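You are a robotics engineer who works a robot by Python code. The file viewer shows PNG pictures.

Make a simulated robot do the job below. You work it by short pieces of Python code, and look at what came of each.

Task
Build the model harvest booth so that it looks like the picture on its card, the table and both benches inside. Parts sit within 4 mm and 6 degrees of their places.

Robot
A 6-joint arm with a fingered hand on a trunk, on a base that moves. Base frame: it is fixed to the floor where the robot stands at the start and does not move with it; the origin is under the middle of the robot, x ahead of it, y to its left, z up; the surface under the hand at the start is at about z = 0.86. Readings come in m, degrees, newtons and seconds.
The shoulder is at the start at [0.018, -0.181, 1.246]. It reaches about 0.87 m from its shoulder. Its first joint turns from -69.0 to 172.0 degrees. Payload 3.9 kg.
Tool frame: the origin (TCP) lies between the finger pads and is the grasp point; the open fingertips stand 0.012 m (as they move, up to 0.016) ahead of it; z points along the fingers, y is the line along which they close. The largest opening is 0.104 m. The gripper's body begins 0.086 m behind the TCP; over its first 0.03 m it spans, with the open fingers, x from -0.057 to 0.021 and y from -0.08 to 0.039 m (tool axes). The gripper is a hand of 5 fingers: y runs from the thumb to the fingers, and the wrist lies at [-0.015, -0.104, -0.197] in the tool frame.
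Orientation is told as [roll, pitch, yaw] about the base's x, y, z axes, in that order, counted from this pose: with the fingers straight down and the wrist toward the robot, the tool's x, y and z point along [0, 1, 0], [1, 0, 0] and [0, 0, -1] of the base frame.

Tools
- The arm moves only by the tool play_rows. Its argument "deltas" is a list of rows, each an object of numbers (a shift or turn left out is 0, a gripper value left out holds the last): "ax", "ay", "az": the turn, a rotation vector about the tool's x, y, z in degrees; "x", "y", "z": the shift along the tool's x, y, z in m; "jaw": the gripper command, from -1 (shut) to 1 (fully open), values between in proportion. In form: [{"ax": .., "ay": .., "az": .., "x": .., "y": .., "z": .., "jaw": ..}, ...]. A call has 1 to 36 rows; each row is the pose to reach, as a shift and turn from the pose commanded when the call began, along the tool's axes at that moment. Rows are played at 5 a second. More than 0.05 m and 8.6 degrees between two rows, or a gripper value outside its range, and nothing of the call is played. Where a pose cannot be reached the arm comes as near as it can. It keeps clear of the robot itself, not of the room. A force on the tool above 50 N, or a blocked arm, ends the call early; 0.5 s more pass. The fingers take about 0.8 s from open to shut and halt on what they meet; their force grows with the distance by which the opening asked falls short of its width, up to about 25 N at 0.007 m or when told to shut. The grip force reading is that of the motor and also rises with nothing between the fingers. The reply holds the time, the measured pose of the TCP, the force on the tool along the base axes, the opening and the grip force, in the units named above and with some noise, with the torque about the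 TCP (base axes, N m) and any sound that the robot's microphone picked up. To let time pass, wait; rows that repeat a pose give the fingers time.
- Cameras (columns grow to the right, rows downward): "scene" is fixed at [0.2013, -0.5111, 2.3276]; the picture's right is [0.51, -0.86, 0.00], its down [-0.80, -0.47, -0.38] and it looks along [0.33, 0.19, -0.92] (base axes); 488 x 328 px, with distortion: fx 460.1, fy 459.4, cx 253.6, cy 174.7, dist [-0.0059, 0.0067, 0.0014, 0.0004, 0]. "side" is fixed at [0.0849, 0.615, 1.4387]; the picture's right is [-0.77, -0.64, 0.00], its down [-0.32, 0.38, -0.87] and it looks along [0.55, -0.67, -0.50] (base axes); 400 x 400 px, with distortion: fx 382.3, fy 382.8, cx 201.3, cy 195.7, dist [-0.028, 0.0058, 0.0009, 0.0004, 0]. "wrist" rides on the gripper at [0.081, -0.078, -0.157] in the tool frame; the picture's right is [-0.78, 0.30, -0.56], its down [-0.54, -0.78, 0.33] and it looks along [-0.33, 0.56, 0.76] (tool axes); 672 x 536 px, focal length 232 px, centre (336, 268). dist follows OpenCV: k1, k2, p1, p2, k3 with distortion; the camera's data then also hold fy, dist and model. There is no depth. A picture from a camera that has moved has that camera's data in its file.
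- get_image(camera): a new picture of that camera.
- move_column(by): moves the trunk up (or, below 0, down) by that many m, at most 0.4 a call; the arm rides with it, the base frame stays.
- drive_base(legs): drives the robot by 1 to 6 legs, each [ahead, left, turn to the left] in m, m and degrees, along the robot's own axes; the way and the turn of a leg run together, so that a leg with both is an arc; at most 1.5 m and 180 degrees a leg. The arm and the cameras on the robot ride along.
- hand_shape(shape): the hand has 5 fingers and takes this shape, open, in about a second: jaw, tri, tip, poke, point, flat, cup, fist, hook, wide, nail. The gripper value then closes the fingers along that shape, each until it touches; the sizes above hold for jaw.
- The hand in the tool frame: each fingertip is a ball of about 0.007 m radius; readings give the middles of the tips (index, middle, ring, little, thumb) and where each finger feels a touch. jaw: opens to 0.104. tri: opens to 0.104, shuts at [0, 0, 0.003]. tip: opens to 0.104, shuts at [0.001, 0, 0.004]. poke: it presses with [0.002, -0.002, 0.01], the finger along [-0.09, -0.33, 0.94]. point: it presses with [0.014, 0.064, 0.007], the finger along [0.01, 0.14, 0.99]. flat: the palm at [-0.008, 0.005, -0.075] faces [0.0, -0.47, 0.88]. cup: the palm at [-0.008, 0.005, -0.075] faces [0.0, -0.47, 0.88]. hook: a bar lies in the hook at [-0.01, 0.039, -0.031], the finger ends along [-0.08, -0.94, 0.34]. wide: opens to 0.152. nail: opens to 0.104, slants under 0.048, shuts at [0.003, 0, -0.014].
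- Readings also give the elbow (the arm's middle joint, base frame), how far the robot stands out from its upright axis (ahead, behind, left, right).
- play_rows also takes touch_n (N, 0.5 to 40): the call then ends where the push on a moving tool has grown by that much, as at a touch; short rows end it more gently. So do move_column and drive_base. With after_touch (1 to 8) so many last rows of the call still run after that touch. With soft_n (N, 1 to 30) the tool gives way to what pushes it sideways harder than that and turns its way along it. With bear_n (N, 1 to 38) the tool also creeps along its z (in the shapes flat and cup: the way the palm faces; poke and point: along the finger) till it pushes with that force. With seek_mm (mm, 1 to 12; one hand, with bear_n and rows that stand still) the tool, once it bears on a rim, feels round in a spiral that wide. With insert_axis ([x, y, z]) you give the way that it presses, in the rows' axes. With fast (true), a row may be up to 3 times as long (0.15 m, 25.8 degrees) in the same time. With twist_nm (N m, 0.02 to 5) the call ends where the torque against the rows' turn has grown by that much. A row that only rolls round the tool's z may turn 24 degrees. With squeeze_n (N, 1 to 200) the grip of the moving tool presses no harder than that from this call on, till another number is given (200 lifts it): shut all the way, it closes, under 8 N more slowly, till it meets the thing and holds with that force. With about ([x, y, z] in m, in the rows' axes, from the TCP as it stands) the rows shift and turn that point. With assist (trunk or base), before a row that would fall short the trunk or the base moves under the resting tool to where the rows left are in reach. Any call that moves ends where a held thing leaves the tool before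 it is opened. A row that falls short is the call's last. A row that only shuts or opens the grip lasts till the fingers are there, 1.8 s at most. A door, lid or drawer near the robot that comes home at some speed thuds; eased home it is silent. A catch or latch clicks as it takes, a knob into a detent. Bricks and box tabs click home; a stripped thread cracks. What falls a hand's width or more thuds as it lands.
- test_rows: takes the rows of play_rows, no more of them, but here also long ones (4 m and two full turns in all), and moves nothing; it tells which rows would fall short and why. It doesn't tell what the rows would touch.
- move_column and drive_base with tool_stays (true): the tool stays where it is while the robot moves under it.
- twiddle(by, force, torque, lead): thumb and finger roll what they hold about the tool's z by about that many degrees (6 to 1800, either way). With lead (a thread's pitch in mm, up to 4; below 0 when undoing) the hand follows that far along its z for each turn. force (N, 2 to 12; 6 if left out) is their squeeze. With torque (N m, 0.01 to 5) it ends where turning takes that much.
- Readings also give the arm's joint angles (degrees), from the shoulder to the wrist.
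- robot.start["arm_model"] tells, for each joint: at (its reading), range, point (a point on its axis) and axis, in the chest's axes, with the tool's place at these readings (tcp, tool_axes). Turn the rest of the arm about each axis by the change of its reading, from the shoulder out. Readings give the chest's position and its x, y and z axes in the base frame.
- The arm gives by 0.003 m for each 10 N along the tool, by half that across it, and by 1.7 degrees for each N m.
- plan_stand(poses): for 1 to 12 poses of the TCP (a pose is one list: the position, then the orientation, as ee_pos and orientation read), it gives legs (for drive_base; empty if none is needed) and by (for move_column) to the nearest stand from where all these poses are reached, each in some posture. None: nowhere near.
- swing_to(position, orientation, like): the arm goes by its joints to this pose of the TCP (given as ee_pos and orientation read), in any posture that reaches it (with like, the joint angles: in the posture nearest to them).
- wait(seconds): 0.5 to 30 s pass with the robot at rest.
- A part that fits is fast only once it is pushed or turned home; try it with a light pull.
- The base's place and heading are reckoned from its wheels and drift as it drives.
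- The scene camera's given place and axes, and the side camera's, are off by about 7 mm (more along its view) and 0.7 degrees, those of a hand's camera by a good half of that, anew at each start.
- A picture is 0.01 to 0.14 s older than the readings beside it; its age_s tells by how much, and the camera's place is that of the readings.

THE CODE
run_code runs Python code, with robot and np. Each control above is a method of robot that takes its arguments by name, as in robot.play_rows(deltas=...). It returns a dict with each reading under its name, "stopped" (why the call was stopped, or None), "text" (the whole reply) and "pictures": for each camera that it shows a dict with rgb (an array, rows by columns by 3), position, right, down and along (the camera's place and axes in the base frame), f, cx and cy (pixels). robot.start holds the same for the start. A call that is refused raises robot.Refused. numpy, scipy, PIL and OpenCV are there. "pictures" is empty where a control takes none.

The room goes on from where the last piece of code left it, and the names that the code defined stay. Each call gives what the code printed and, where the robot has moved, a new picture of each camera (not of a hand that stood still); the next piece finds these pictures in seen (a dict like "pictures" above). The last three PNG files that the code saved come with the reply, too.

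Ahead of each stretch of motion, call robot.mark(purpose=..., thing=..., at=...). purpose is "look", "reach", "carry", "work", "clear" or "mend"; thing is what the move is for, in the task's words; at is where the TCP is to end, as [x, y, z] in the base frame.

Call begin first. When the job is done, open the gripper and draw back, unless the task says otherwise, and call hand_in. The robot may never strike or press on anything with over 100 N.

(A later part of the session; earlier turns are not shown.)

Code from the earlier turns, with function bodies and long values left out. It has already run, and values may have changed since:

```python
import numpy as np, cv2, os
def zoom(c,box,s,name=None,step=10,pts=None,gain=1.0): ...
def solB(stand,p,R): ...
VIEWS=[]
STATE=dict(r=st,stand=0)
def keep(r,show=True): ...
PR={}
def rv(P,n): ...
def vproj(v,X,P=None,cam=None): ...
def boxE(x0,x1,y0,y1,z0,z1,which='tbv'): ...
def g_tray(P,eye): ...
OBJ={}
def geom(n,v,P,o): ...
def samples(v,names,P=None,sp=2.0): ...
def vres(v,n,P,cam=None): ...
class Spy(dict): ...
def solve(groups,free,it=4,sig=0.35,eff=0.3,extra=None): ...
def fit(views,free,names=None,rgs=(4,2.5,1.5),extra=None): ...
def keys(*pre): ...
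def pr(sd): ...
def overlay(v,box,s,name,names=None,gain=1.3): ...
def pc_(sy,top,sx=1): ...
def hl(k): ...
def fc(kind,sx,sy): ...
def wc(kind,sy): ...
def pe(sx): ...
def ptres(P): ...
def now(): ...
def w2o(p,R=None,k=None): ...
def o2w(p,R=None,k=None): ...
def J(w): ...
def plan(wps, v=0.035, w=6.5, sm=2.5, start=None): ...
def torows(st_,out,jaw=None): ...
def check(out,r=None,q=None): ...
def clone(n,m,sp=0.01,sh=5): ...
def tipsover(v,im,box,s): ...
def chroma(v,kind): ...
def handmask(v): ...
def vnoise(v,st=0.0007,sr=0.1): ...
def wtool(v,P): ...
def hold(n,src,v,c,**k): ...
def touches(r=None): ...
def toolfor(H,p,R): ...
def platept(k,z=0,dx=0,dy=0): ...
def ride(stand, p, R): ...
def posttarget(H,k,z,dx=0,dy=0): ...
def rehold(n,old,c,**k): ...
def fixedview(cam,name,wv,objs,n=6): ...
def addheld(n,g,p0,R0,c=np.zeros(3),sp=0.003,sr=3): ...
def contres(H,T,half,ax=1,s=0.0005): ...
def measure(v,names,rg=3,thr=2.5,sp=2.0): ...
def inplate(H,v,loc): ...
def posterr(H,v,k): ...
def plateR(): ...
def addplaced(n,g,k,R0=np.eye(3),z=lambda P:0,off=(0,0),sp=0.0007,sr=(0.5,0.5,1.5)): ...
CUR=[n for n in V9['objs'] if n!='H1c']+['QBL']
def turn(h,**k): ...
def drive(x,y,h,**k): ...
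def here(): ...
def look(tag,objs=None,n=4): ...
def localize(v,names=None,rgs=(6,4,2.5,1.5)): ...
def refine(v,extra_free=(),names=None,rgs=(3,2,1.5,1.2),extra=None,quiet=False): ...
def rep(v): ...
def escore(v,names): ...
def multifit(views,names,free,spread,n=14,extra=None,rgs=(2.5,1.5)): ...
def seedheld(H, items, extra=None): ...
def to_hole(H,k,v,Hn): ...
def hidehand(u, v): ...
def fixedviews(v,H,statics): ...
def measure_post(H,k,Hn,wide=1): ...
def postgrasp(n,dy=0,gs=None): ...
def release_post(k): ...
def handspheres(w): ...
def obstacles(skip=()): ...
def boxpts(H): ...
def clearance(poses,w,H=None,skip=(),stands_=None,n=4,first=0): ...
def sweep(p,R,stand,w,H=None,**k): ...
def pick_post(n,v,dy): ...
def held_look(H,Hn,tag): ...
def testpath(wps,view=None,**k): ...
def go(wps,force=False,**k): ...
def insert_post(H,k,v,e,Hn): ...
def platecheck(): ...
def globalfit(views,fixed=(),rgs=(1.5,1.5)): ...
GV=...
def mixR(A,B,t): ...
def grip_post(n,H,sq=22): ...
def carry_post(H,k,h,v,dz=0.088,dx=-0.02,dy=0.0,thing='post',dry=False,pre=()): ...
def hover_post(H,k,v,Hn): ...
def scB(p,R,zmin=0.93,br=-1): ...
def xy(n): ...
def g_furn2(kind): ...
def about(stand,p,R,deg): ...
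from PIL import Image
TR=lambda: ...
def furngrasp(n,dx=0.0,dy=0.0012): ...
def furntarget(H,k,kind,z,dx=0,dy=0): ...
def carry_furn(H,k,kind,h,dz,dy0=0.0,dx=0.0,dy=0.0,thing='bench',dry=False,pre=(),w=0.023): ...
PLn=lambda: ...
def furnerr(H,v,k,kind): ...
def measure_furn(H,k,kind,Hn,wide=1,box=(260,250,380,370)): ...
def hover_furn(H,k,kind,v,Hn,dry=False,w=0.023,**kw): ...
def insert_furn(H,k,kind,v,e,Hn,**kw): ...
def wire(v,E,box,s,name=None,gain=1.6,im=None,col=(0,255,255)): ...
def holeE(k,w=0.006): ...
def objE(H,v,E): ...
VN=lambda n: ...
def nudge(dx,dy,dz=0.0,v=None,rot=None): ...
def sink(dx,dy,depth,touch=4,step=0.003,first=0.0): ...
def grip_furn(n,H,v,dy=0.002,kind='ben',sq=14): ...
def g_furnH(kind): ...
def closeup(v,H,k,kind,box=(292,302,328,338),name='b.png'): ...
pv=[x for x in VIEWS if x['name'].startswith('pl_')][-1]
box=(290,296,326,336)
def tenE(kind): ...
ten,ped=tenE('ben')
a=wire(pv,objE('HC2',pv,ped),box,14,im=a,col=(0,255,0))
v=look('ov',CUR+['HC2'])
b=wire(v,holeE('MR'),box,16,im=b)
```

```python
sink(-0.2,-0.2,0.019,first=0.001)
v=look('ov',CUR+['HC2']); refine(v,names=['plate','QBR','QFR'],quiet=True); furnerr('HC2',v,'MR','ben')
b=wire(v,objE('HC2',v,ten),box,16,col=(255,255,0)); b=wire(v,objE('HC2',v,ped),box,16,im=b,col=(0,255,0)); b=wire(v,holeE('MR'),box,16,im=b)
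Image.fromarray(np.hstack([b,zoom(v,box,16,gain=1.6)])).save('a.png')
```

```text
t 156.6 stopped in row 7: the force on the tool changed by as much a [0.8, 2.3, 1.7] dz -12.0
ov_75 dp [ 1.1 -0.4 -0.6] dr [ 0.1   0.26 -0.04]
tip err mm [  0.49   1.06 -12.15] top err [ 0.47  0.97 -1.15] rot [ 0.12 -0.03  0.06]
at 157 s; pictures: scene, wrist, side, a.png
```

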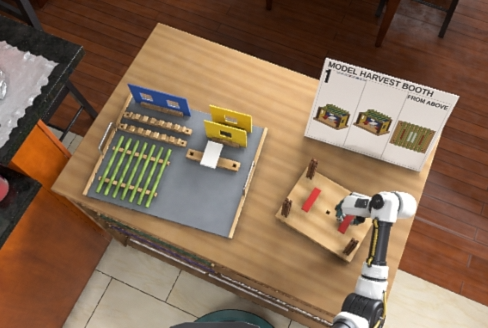

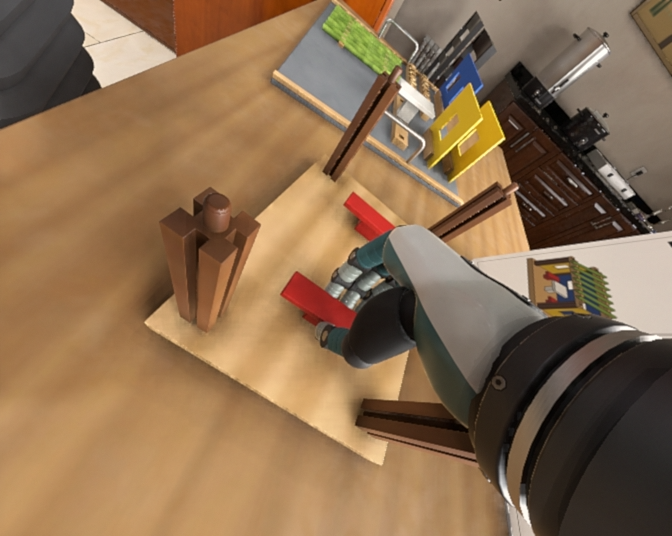

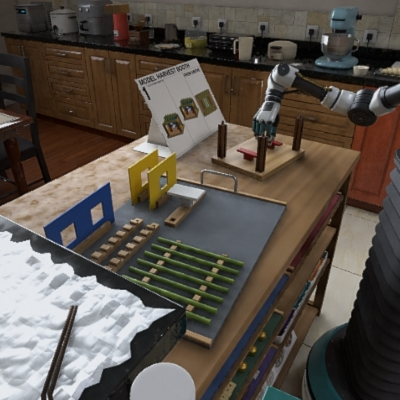

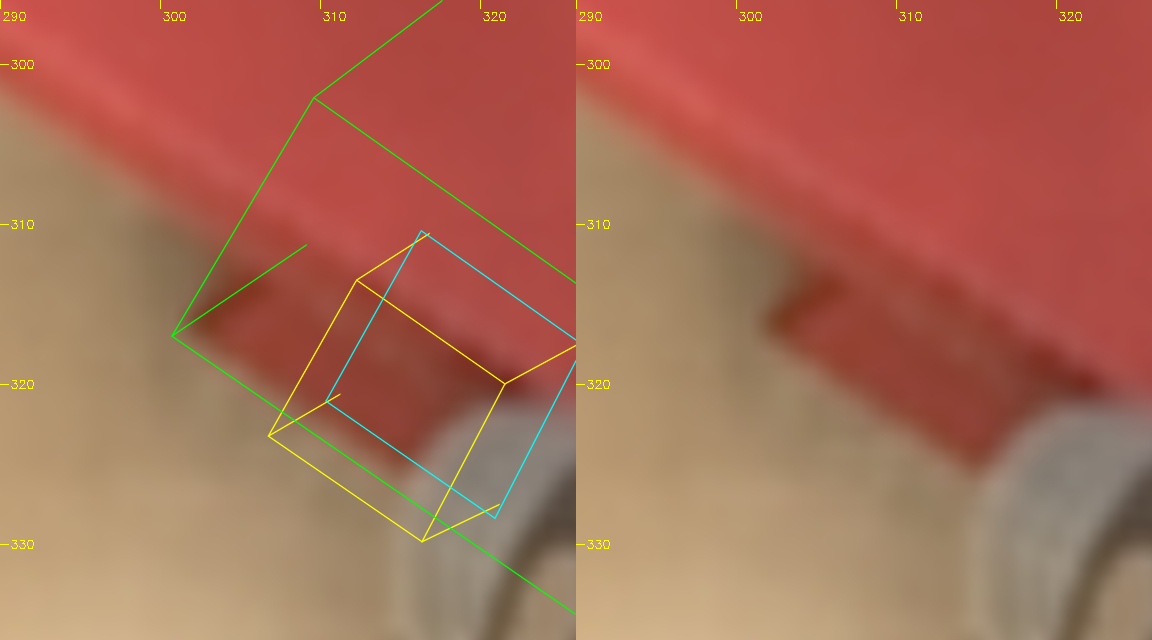

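```python
p0,R0=now()
g,gR=furngrasp('TB',dy=0.002)
for h in (58,62,66,70):
    s=(*here(),h); print(h,solB(s,g,gR),'\n    ',solB(s,g+[-0.06,-0.04,0.11],gR))
h=65; s=(*here(),h); cp_,cR_=ride(s,g+[-0.06,-0.04,0.11],gR); print(cp_,p0)
wps=[(p0+[-0.002,0,0.03],R0,0.02),(p0+[-0.004,0.02,0.07],R0),(cp_,cR_)]
st_,out=plan(wps); clearance(out,0.05,skip=('plate',)); sweep(cp_,cR_,s,0.068); testpath(wps)
clearance([(g,gR)],0.068,skip=('TB',),n=5)
```

```text
58 (array([ 55.2248,  17.3186,   0.    ,  54.537 ,  41.5951, -87.4951, -50.1561]), np.float64(0.05591405944054211), np.float64(27.50491043936323)) 
     (array([  48.1272,   20.6387,    0.    ,   89.6005,   48.2712, -106.9364,  -29.2385]), np.float64(0.08715896112471007), np.float64(8.06362145507866))
62 (array([ 50.4108,  23.0493,   0.    ,  61.193 ,  45.8215, -88.2753, -46.6214]), np.float64(0.06287314491198356), np.float64(26.72466951961296)) 
     (array([  44.1069,   28.466 ,    0.    ,   93.844 ,   54.3433, -104.589 ,  -24.9276]), np.float64(0.08044608178625012), np.float64(10.411032063991712))
66 (array([ 45.3554,  29.3299,   0.    ,  66.9211,  50.8173, -87.8181, -42.9807]), np.float64(0.06657730100569229), np.float64(27.181909559696095)) 
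     (array([  39.128 ,   37.5225,    0.    ,   97.7423,   61.2236, -100.3215,  -20.4945]), np.float64(0.07163037875876456), np.float64(14.6784655291179))
70 (array([ 39.7032,  36.2787,   0.    ,  71.9384,  56.6417, -85.9354, -39.2325]), np.float64(0.0669519961566152), np.float64(29.064620312196467)) 
     (array([ 32.5326,  48.3981,   0.    , 101.2644,  69.113 , -93.2256, -16.1446]), np.float64(0.05963311789431767), np.float64(21.774388608540548))
[ 0.732  -0.4767  1.0369] [ 0.713  -0.56    0.9064]
   clear: hand-QBR 13mm@0, hand-tabletop 35mm@0, hand-QFR 49mm@0, hand-QBL 67mm@9
   base gap 0.031   clear: hand-QBL 34mm@4, hand-QFL 58mm@10, arm-QFL 70mm@24, arm-QFR 74mm@10
rows 10 err 0.0001 sv 0.061 margin 10 maxdq 7 elbowz 1.054 W1z 1.140 qend [  42.   35.   95.   59. -102.  -22.]
   test: every row is in reach
   clear: hand-YN 25mm@0, hand-tray 46mm@0, hand-tabletop 51mm@0, hand-YF 83mm@0, hand-handleR 84mm@0
at 157 s; pictures: scene, wrist, side
```

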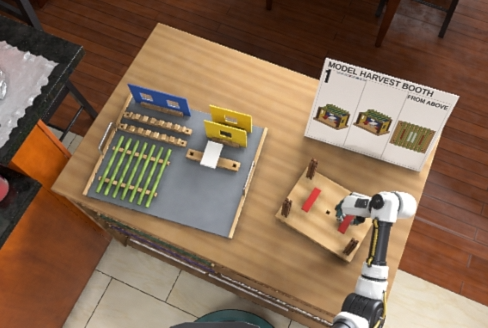

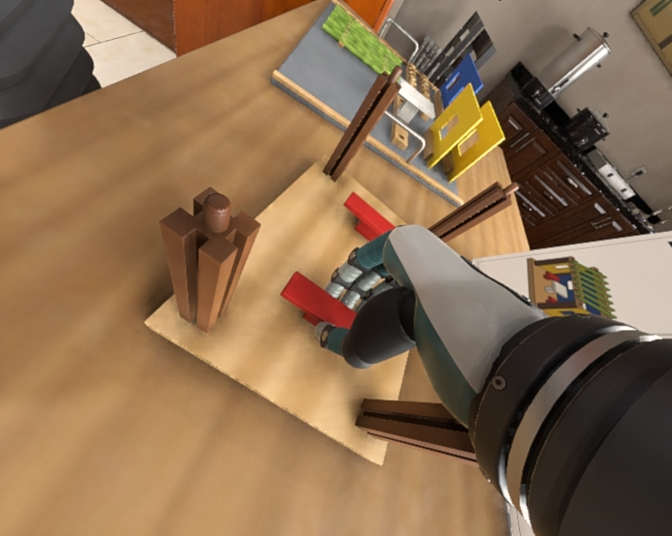

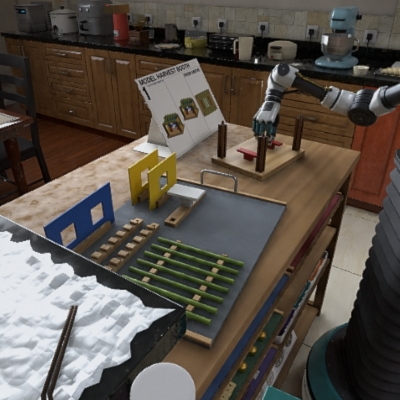

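```python
robot.mark(purpose='clear',thing='right bench',at=cp_.tolist())
keep(robot.play_rows(deltas=[dict(jaw=J(0.042))]),False); STATE['pred']=None; print(touches(),STATE['r']['gripper_width'])
r=go(wps,jaw=[(0,J(0.042)),(1,J(0.042)),(2.5,J(0.068)),(3,J(0.068))])
addplaced('QB2',OBJ['B1']['g'],'MR',z=lambda P:P['ben.H']); CUR.append('QB2')
v=look('up'); refine(v,names=['plate','QFL','QFR','QBL','QBR'],quiet=True)
multifit([v],['QB2'],keys('QB2'),dict(x=.0005,y=.0005,z=.0003,rx=.5,ry=.5,rz=1),n=4); rep(v); GV.append(v)
overlay(v,(110,200,440,530),3.3,'a.png')
robot.mark(purpose='reach',thing='table',at=g.tolist())
turn(h); v=look('preTB'); localize(v,[n for n in CUR if n[0] in 'YT' or n in('tray','BW','plate')])
g,gR=furngrasp('TB',dy=0.002)
wps=[(g+[-0.006,-0.004,0.06],gR),(g+[0,0,0.029],gR,0.02)]
st_,out=plan(wps+[(g,gR)]); a=clearance(out,0.068,skip=('TB',),n=4); assert a>0.01
r=go(wps,view=v)
v=look('hov'); refine(v,names=[n for n in TR() if n!='TB'],rgs=(4,3,2,1.5)); 
refine(v,extra_free=['TB.x','TB.y','TB.h'],names=TR()); GV.append(v)
p,R=wtool(v,PR); a,B=OBJ['TB']['pose'](PR); print('table in tool',(R.T@(a-p)*1e3).round(1)); print(np.array(r['fingertips']))
overlay(v,(220,200,440,420),5,'b.png')
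```

```text
[None, None, None, None, None] 0.0429
rows 10 err 0.0001 sv 0.061 margin 10 maxdq 7 elbowz 1.054 W1z 1.139 qend [  42.   35.   95.   59. -102.  -22.]
  t 160.1 stop:  F [-0.5, 0.7, 0.3] w 0.0655 gf 0.0 miss [0.5 0.7 1.5] [ 0.27 -0.04 -0.18] []
up_76 dp [0.8 1.6 0.5] dr [-0.53  0.13  0.08]
   score 4.23 QB2.x -0.00±0.26; QB2.y 0.61±0.10; QB2.z 0.02±0.38; QB2.rx 0.05±0.49; QB2.ry -0.04±0.47; QB2.rz 0.66±0.19
   res plate:205/0.12 QFL:109/0.50 QFR:145/0.28 QBL:77/0.13 QBR:266/0.29 QB2:148/0.40
stopped: None | clock=162.3 ee_pos=[0.633, -0.1036, 1.0382] orient=[2.1, -0.3, 102.8] ft_for=[-0.2, 0.0, -0.3] torque=[0.01, 0.0, 0.01] grippe=0.0655 grasp_=0.0 joint=[41.5, 34.9, 0.0, 96.4, 59.2, -102.1, -21.4] robot=[0.0916, -0.4466, 64.9]
st14.x -3.39±1.10; st14.y 12.87±1.02; st14.h 1.24±0.11; v_preTB_77.z 0.72±0.18
   res YN:149/0.30 YF:121/0.33 BW:46/0.54 TB:59/0.25 tray:292/0.34
   clear: hand-YN 25mm@6, hand-tray 46mm@6, hand-tabletop 51mm@6, arm-QFL 69mm@0
rows 7 err 0.0000 sv 0.066 margin 14 maxdq 8 elbowz 1.058 W1z 1.179 qend [ 49.  29.  67.  50. -91. -42.]
  t 164.1 stop:  F [0.5, 0.4, 0.2] w 0.0655 gf 0.1 miss [-1.7  1.5 -1.1] [0.2  0.13 0.11] []
hov_78 dp [ 1.3 -1.4  0.7] dr [-0.17  0.02  0.08]
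   res YN:109/0.17 YF:43/0.16 BW:116/0.47 tray:217/0.24
hov_78 dp [ 1.5 -1.6  0.9] dr [-0.19  0.04  0.12]
TB.x 687.23±0.34; TB.y -55.99±0.15; TB.h 14.71±0.20
   res YN:108/0.23 YF:43/0.13 BW:111/0.46 TB:114/0.25 tray:212/0.26
table in tool [-1.3 -1.7 28.2]
[[ 0.0059  0.0413  0.0037]
 [-0.0109  0.0401  0.0044]
 [-0.0265  0.0412 -0.0001]
 [-0.0428  0.0432 -0.0119]
 [-0.0002 -0.0417  0.0027]]
at 164 s; pictures: scene, wrist, side, a.png, b.png
```

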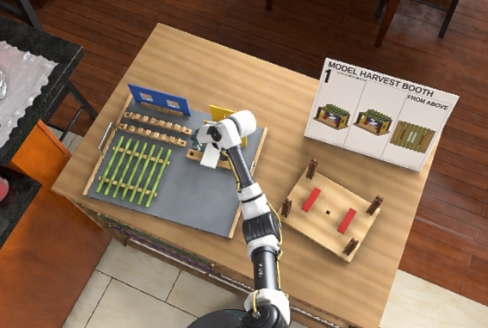

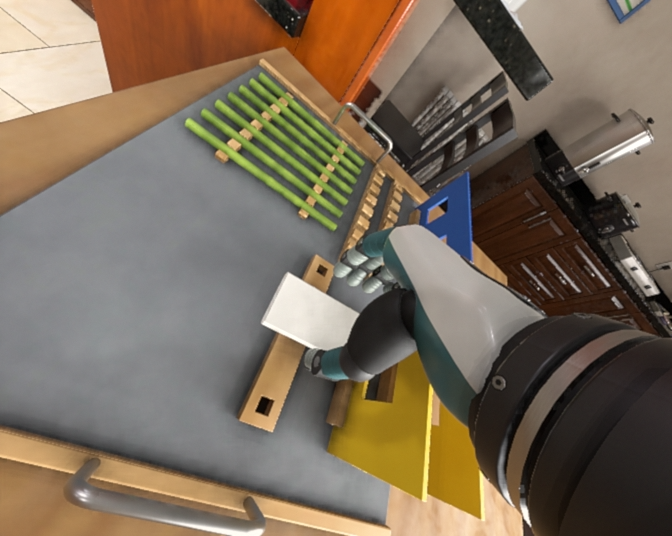

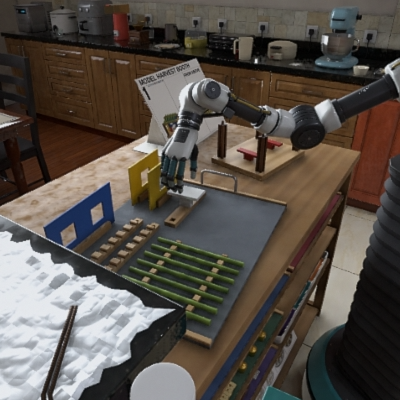

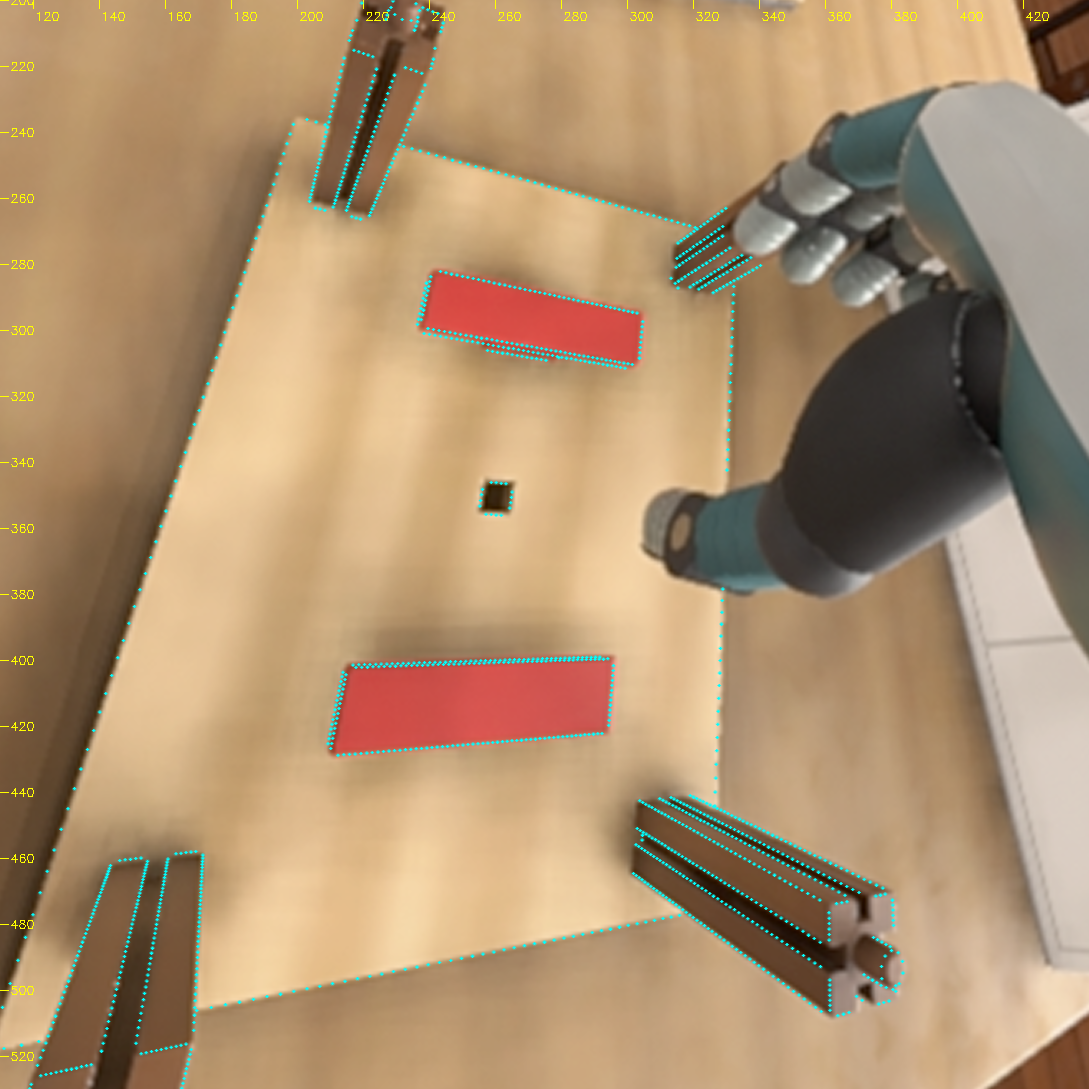

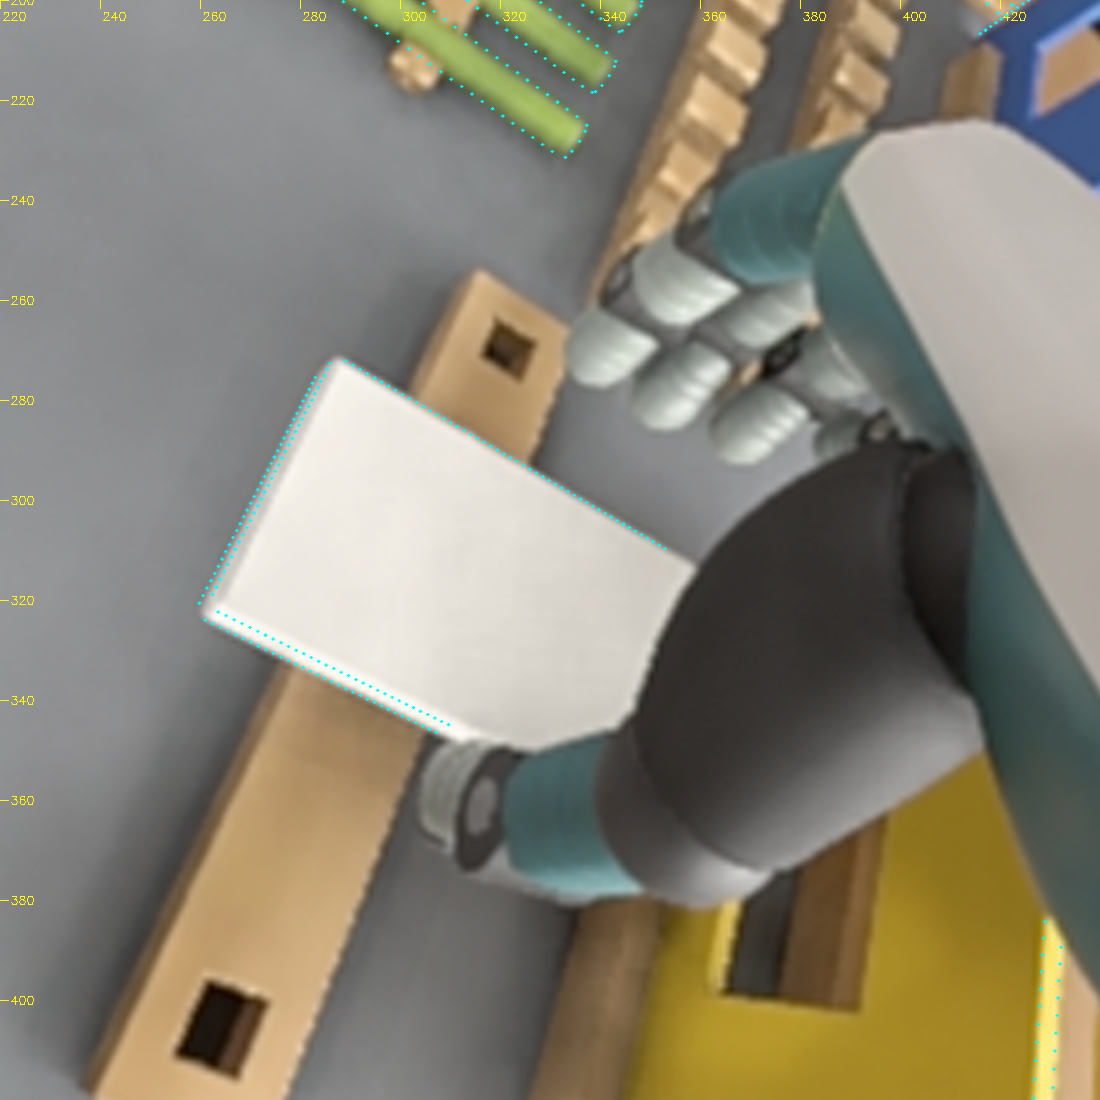

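```python
v=grip_furn('TB','HT',v,kind='tab'); print(np.array(STATE['r']['fingertips']))
```

```text
rows 7 err 0.0000 sv 0.064 margin 24 maxdq 2 elbowz 1.063 W1z 1.152 qend [ 47.  29.  64.  50. -88. -45.]
  t 165.9 stop:  F [0.4, 0.4, 0.2] w 0.0655 gf 0.1 miss [-0.4  1.  -1.8] [-0.27 -0.15 -0.33] []
[None, None, None, None, None]
low_79 dp [ 0.6 -1.4  0.1] dr [0.06 0.04 0.02]
part in tool [ 0.1 -1.6 -2.3]
grip 0.0504 2.0 [-0.7, -0.3, -1.0] [[0.005, 0.025, 0.0039], [-0.0109, 0.0243, 0.005], [-0.0269, 0.0247, -0.0001], None, [0.0005, -0.0276, 0.0028]]
grip_80 dp [ 1.  -1.6 -0.7] dr [ 0.07 -0.01 -0.17]
   score 4.19 HT.x 1.41±0.22; HT.rx -2.75±0.82; HT.y 2.23±0.52; HT.ry 5.97±0.77; HT.z 4.78±1.08; HT.rz -0.64±0.28
   res YN:63/0.29 YF:7/0.06 BW:110/0.36 tray:185/0.14 HT:91/0.14
[[ 0.0062  0.0317  0.0035]
 [-0.0115  0.0307  0.004 ]
 [-0.0267  0.0315  0.0003]
 [-0.042   0.033  -0.0125]
 [ 0.0005 -0.0338  0.0033]]
at 167 s; pictures: scene, wrist, side, a.png
```

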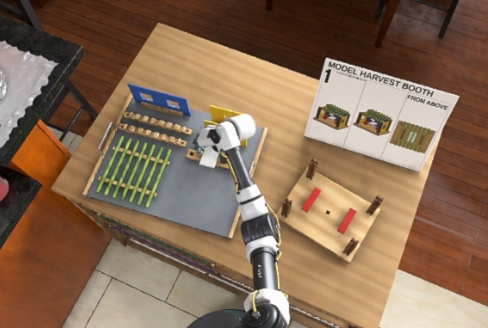

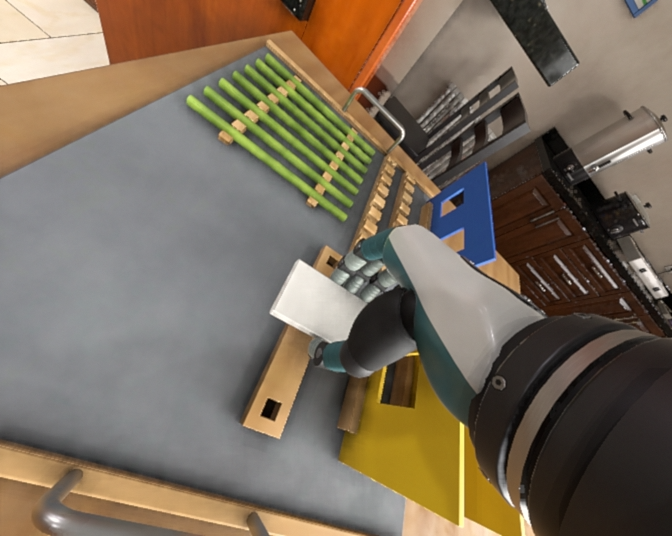

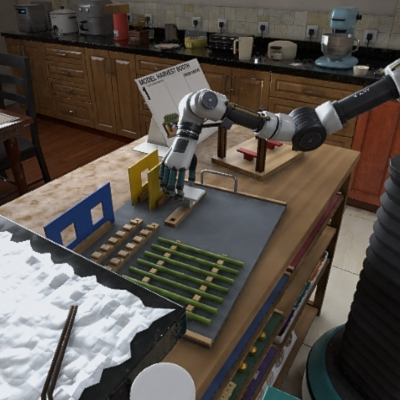

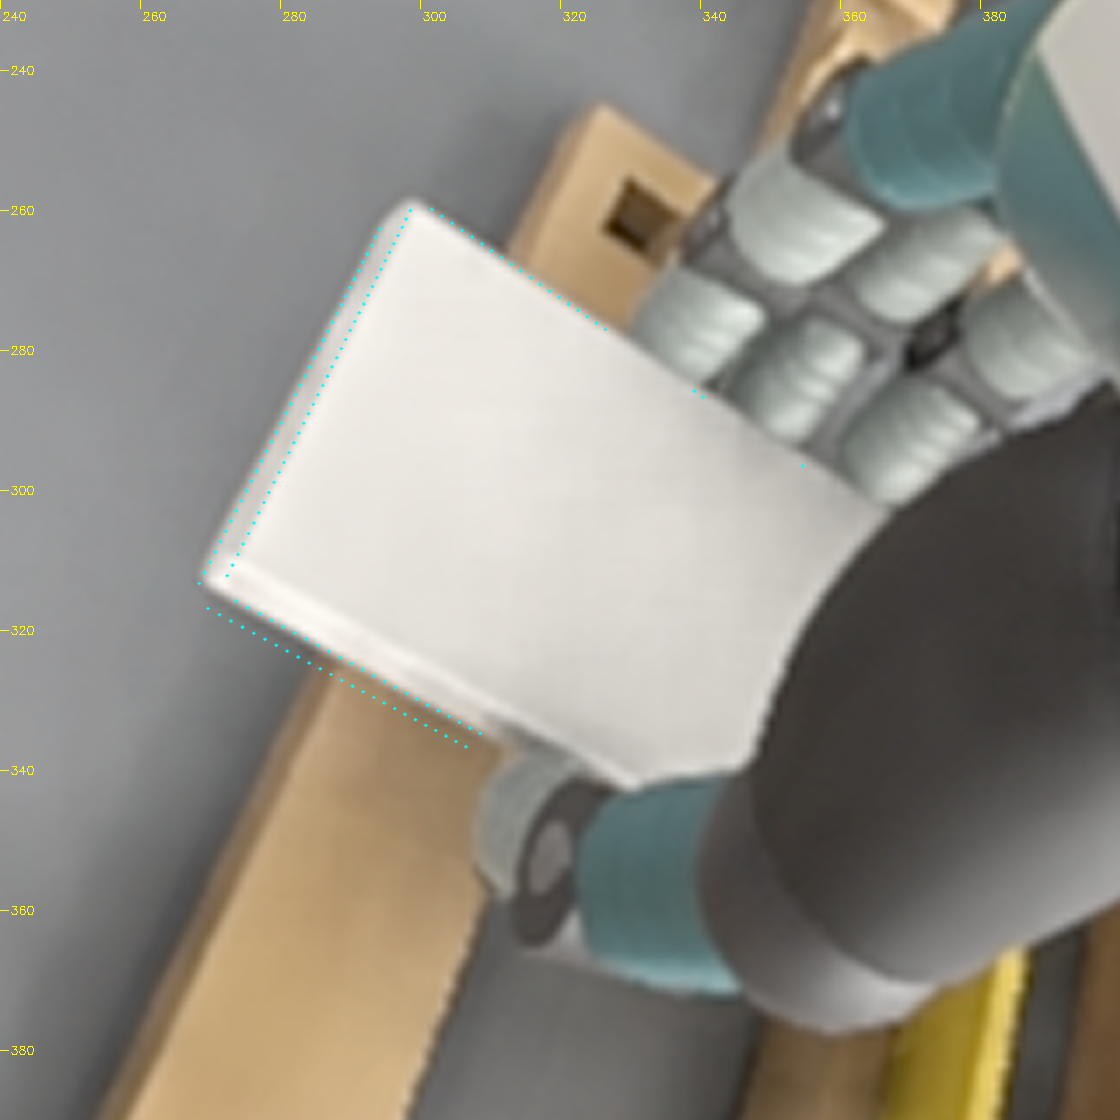

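```python
for k in keys('HT'): PR[k]=0
fit([v],keys('HT'),names=['HT'],rgs=(1.5,1.2,1.2),extra=contres('HT',touches(),0)); pr({k:0 for k in keys('HT')}); rep(v)
overlay(v,(250,240,390,360),8,'a.png',names=['HT'],gain=1.0); vT0=v
print(OBJ['HT']['loc'](PR)[0]*1e3)
for h,dz in ((34,0.115),(36,0.125)):
    print('--',h,dz)
    try: carry_furn('HT','MC','tab',h,dz,dry=True,w=0.052)
    except Exception as e: print(e)
```

```text
HT.x 0.20±0.00; HT.rx -3.31±0.00; HT.y 1.98±0.00; HT.ry 0.96±0.00; HT.z 3.06±0.00; HT.rz 0.46±0.00
   res YN:63/0.29 YF:7/0.06 BW:110/0.36 tray:185/0.14 HT:83/0.17
[-0.4886 -2.061   2.1067]
-- 34 0.115
(array([  39.3023,   45.6052,    0.    ,   95.0305,   74.4838, -105.8407,  -34.6685]), np.float64(0.06379791565931867), np.float64(9.159279149301497)) (array([ 28.0594,  41.6029,   0.    ,  90.5804,  68.3586, -94.641 , -44.3254]), np.float64(0.06995141259326491), np.float64(20.35895636968877))
   clear: held-tray 36mm@3, hand-YN 36mm@3, held-tabletop 41mm@3, held-YN 42mm@3
   base gap 0.034   clear: held-QFL 31mm@16, held-QBL 46mm@15, hand-QBL 52mm@19, hand-QFL 55mm@17
rows 10 err 0.0000 sv 0.063 margin 9 maxdq 7 elbowz 1.063 W1z 1.154 qend [  39.   47.   95.   75. -106.  -35.]
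every row is in reach
-- 36 0.125
(array([  37.1268,   51.2417,    0.    ,   96.6444,   79.1592, -103.1023,  -32.551 ]), np.float64(0.05790921714100885), np.float64(11.89770352976089)) (array([ 24.4312,  46.4426,   0.    ,  92.3153,  72.3568, -91.0686, -42.6344]), np.float64(0.06507591866891557), np.float64(23.93138145834793))
   clear: hand-YN 37mm@3, held-tray 42mm@3, held-YN 43mm@3, held-tabletop 47mm@3
   base gap 0.034   clear: held-QFL 39mm@15, held-QBL 52mm@14, hand-QBL 59mm@19, hand-QFL 62mm@16
rows 10 err 0.0000 sv 0.057 margin 11 maxdq 8 elbowz 1.064 W1z 1.154 qend [  37.   52.   97.   80. -103.  -32.]
every row is in reach
at 167 s; pictures: scene, wrist, side, a.png
```

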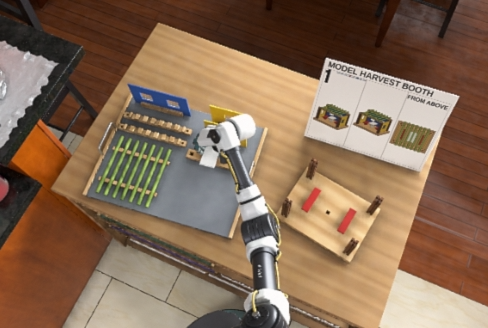

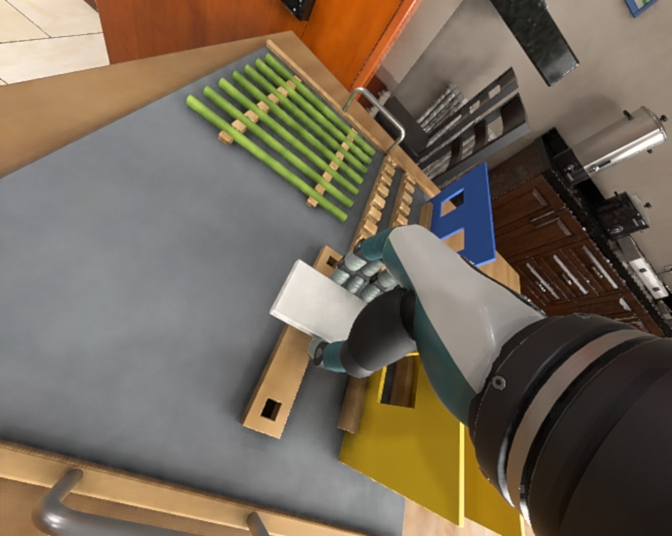

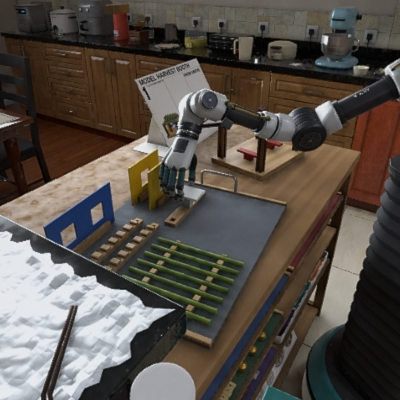

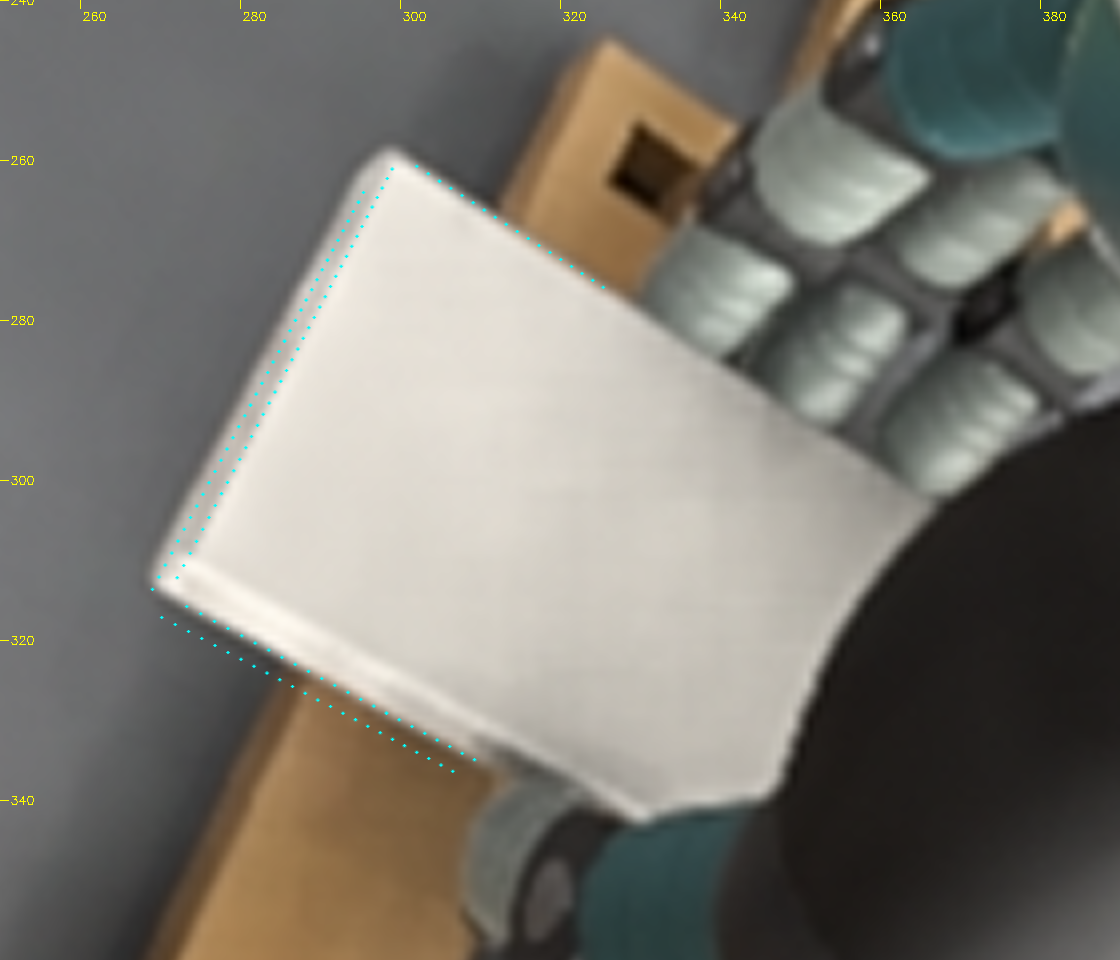

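```python
r=keep(robot.play_rows(deltas=[dict(jaw=-1,y=-0.001)]),False); STATE['pred']=None; T=touches(); print('grip',r['gripper_width'],r['grasp_force'],r['ft_force'],T)
def g_tabH(P,eye):
    kind='tab'; a,b,t=P[kind+'.L']/2,P[kind+'.W']/2,P[kind+'.t']; c,d,H=P[kind+'.pl']/2,P[kind+'.pw']/2,P[kind+'.H']; w=0.0057
    B=[(-a,a,-b,b,-t,0),(-c,c,-d,d,-H,-t),(-w,w,-w,w,-H-0.011,-H)]
    if np.linalg.norm(eye)<0.4: return [[(-a,b,0),(a,b,0)],[(-a,-b,-t),(a,-b,-t)],[(-a,-b,-t),(-a,b,-t)]],B
    return boxE(-a,a,-b,b,-t,0,'tb')+boxE(-c,c,-d,d,-H,-t,'bv')+boxE(-w,w,-w,w,-H-0.011,-H,'bv'),B
v=look('grip',CUR+['HT']); refine(v,names=TR(),quiet=True)
hold('HT','TB',v,np.array([0,0,-0.004]),sp=0.002,sr=3); OBJ['HT']['g']=g_tabH; print(OBJ['HT']['loc'](PR)[0]*1e3)
overlay(v,(250,240,390,360),8,'b.png',names=['HT'],gain=1.0)
fit([v],keys('HT'),names=['HT'],rgs=(3,2,1.2),extra=contres('HT',touches(),0)); pr({k:0 for k in keys('HT')}); rep(v)
overlay(v,(250,240,390,360),8,'a.png',names=['HT'],gain=1.0); vT0=v
```

```text
grip 0.0465 13.8 [0.0, -0.1, -0.1] [[0.0058, 0.0267, 0.0039], [-0.0107, 0.0267, 0.0038], [-0.0274, 0.0249, 0.0001], None, [0.0014, -0.0261, 0.0028]]
grip_81 dp [ 0.9 -1.4  0.4] dr [-0.03 -0.01 -0.07]
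[ 0.2415 -2.2138 -0.1006]
HT.x 1.14±0.00; HT.rx 3.58±0.00; HT.y 2.45±0.00; HT.ry -0.08±0.00; HT.z 0.97±0.00; HT.rz 2.80±0.00
   res YN:77/0.10 YF:10/0.24 BW:117/0.19 tray:186/0.12 HT:62/0.07
at 167 s; pictures: scene, wrist, side, b.png, a.png
```

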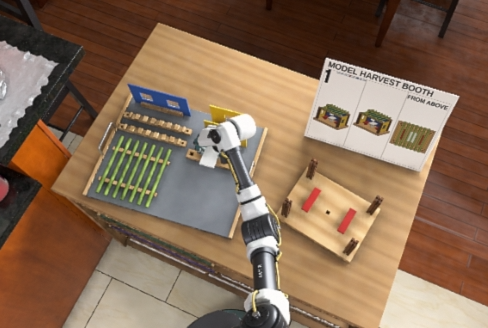

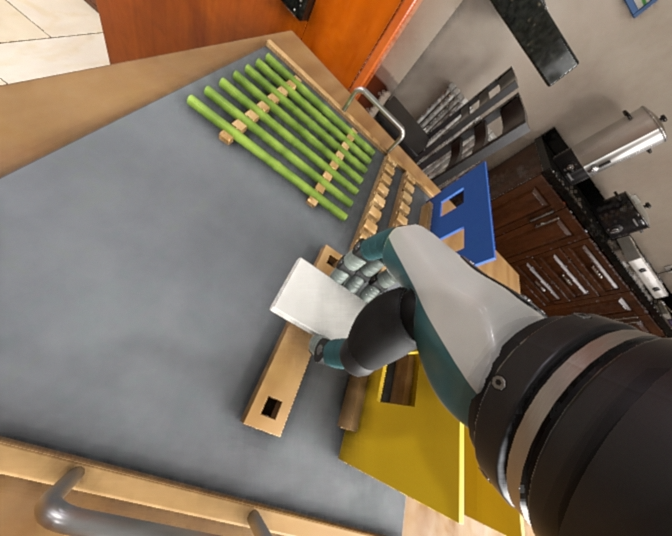

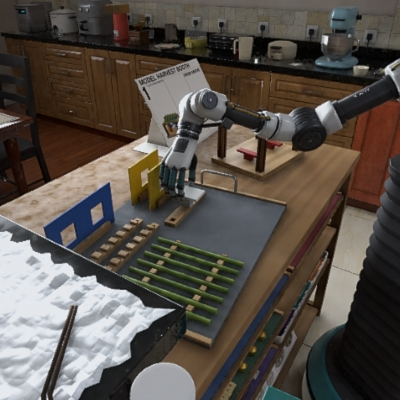

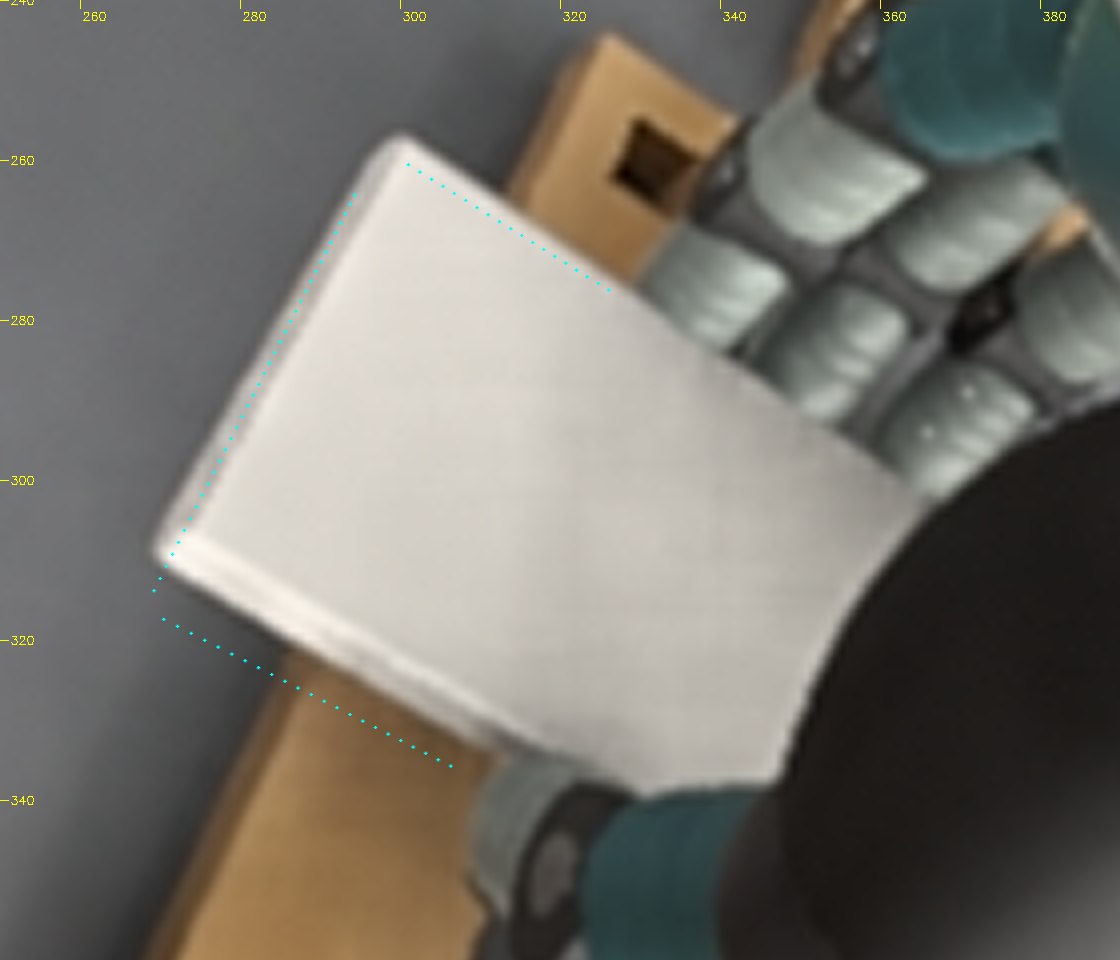

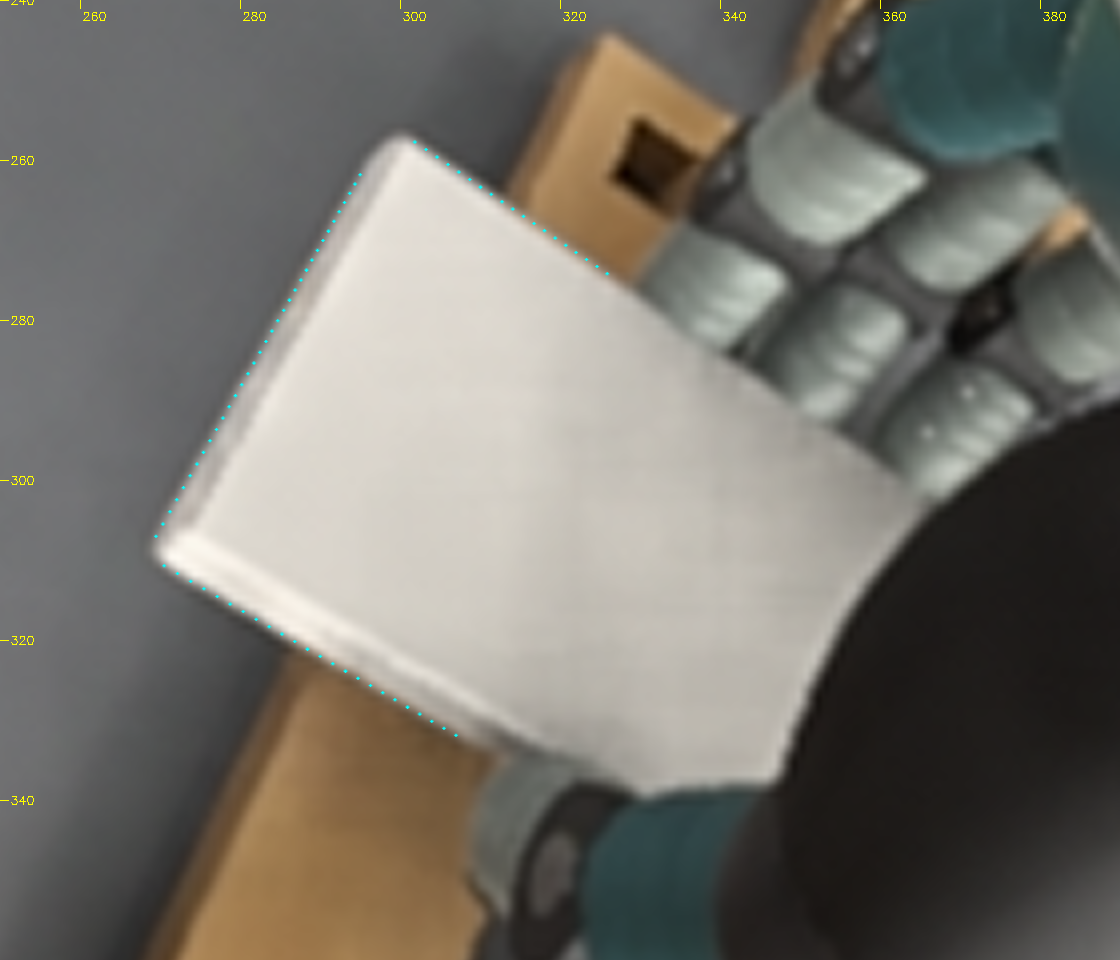

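```python
PR['HT.rx']=1.0
u=carry_furn('HT','MC','tab',35,0.118,dy0=-0.0018,thing='table',w=0.052)
u['objs']=list(CUR); refine(u,names=['tray','plate','QFL','QBL','QB1','YN','YF'],quiet=False)
rehold('HT2','HT',np.array([0,0,-0.004]),sp=0.002,sr=3); u['objs'].append('HT2')
c=contres('HT2',touches(),0)
multifit([u],['HT2'],keys('HT2'),dict(x=.001,y=.001,z=.001,rx=2,ry=2,rz=2),n=10,extra=c); rep(u)
overlay(u,(250,240,390,360),8,'a.png',names=['HT2'],gain=1.0)
Fu=fixedviews(u,'HT2',['tray']); s=Fu[0]
cc=vproj(s,OBJ['HT2']['pose'](PR,s)[0][None])[0].round().astype(int); overlay(s,(cc[0]-30,cc[1]-20,cc[0]+30,cc[1]+40),16,'b.png',names=['HT2'],gain=1.2)
```

```text
(array([  36.9609,   51.1456,    0.    ,   93.3267,   83.2212, -100.6201,  -37.1634]), np.float64(0.05958713175522468), np.float64(14.379896681313582)) (array([ 26.0588,  46.2039,   0.    ,  88.3979,  77.0991, -90.5178, -47.7487]), np.float64(0.06570075094213722), np.float64(24.482186425592687))
   clear: hand-YN 36mm@3, held-tray 39mm@3, held-YN 43mm@3, held-tabletop 44mm@3
   base gap 0.034   clear: held-QFL 34mm@16, held-QBL 47mm@15, hand-QBL 54mm@19, hand-QFL 59mm@17
rows 10 err 0.0001 sv 0.059 margin 14 maxdq 9 elbowz 1.063 W1z 1.153 qend [  37.   52.   93.   84. -100.  -37.]
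every row is in reach
None [-0.6, 0.3, -0.8] [[0.0067, 0.0256, 0.0037], [-0.0109, 0.025, 0.0044], [-0.0272, 0.0248, 0.0002], None, [-0.0003, -0.0264, 0.0029]]
car_82 dp [ 0.7 -1.7 -2. ] dr [ 0.21 -0.03  0.03]
   res tray:257/0.30 plate:47/0.14 QFL:287/0.35 YN:85/0.43 YF:77/0.40
   score 5.09 HT2.x -0.72±0.21; HT2.rx 2.13±0.89; HT2.y -0.74±0.39; HT2.ry -0.09±1.14; HT2.z 0.21±0.98; HT2.rz -0.75±0.32
   res tray:257/0.30 plate:47/0.14 QFL:287/0.35 YN:85/0.43 YF:77/0.40 HT2:61/0.05
at 170 s; pictures: scene, wrist, side, a.png, b.png
```

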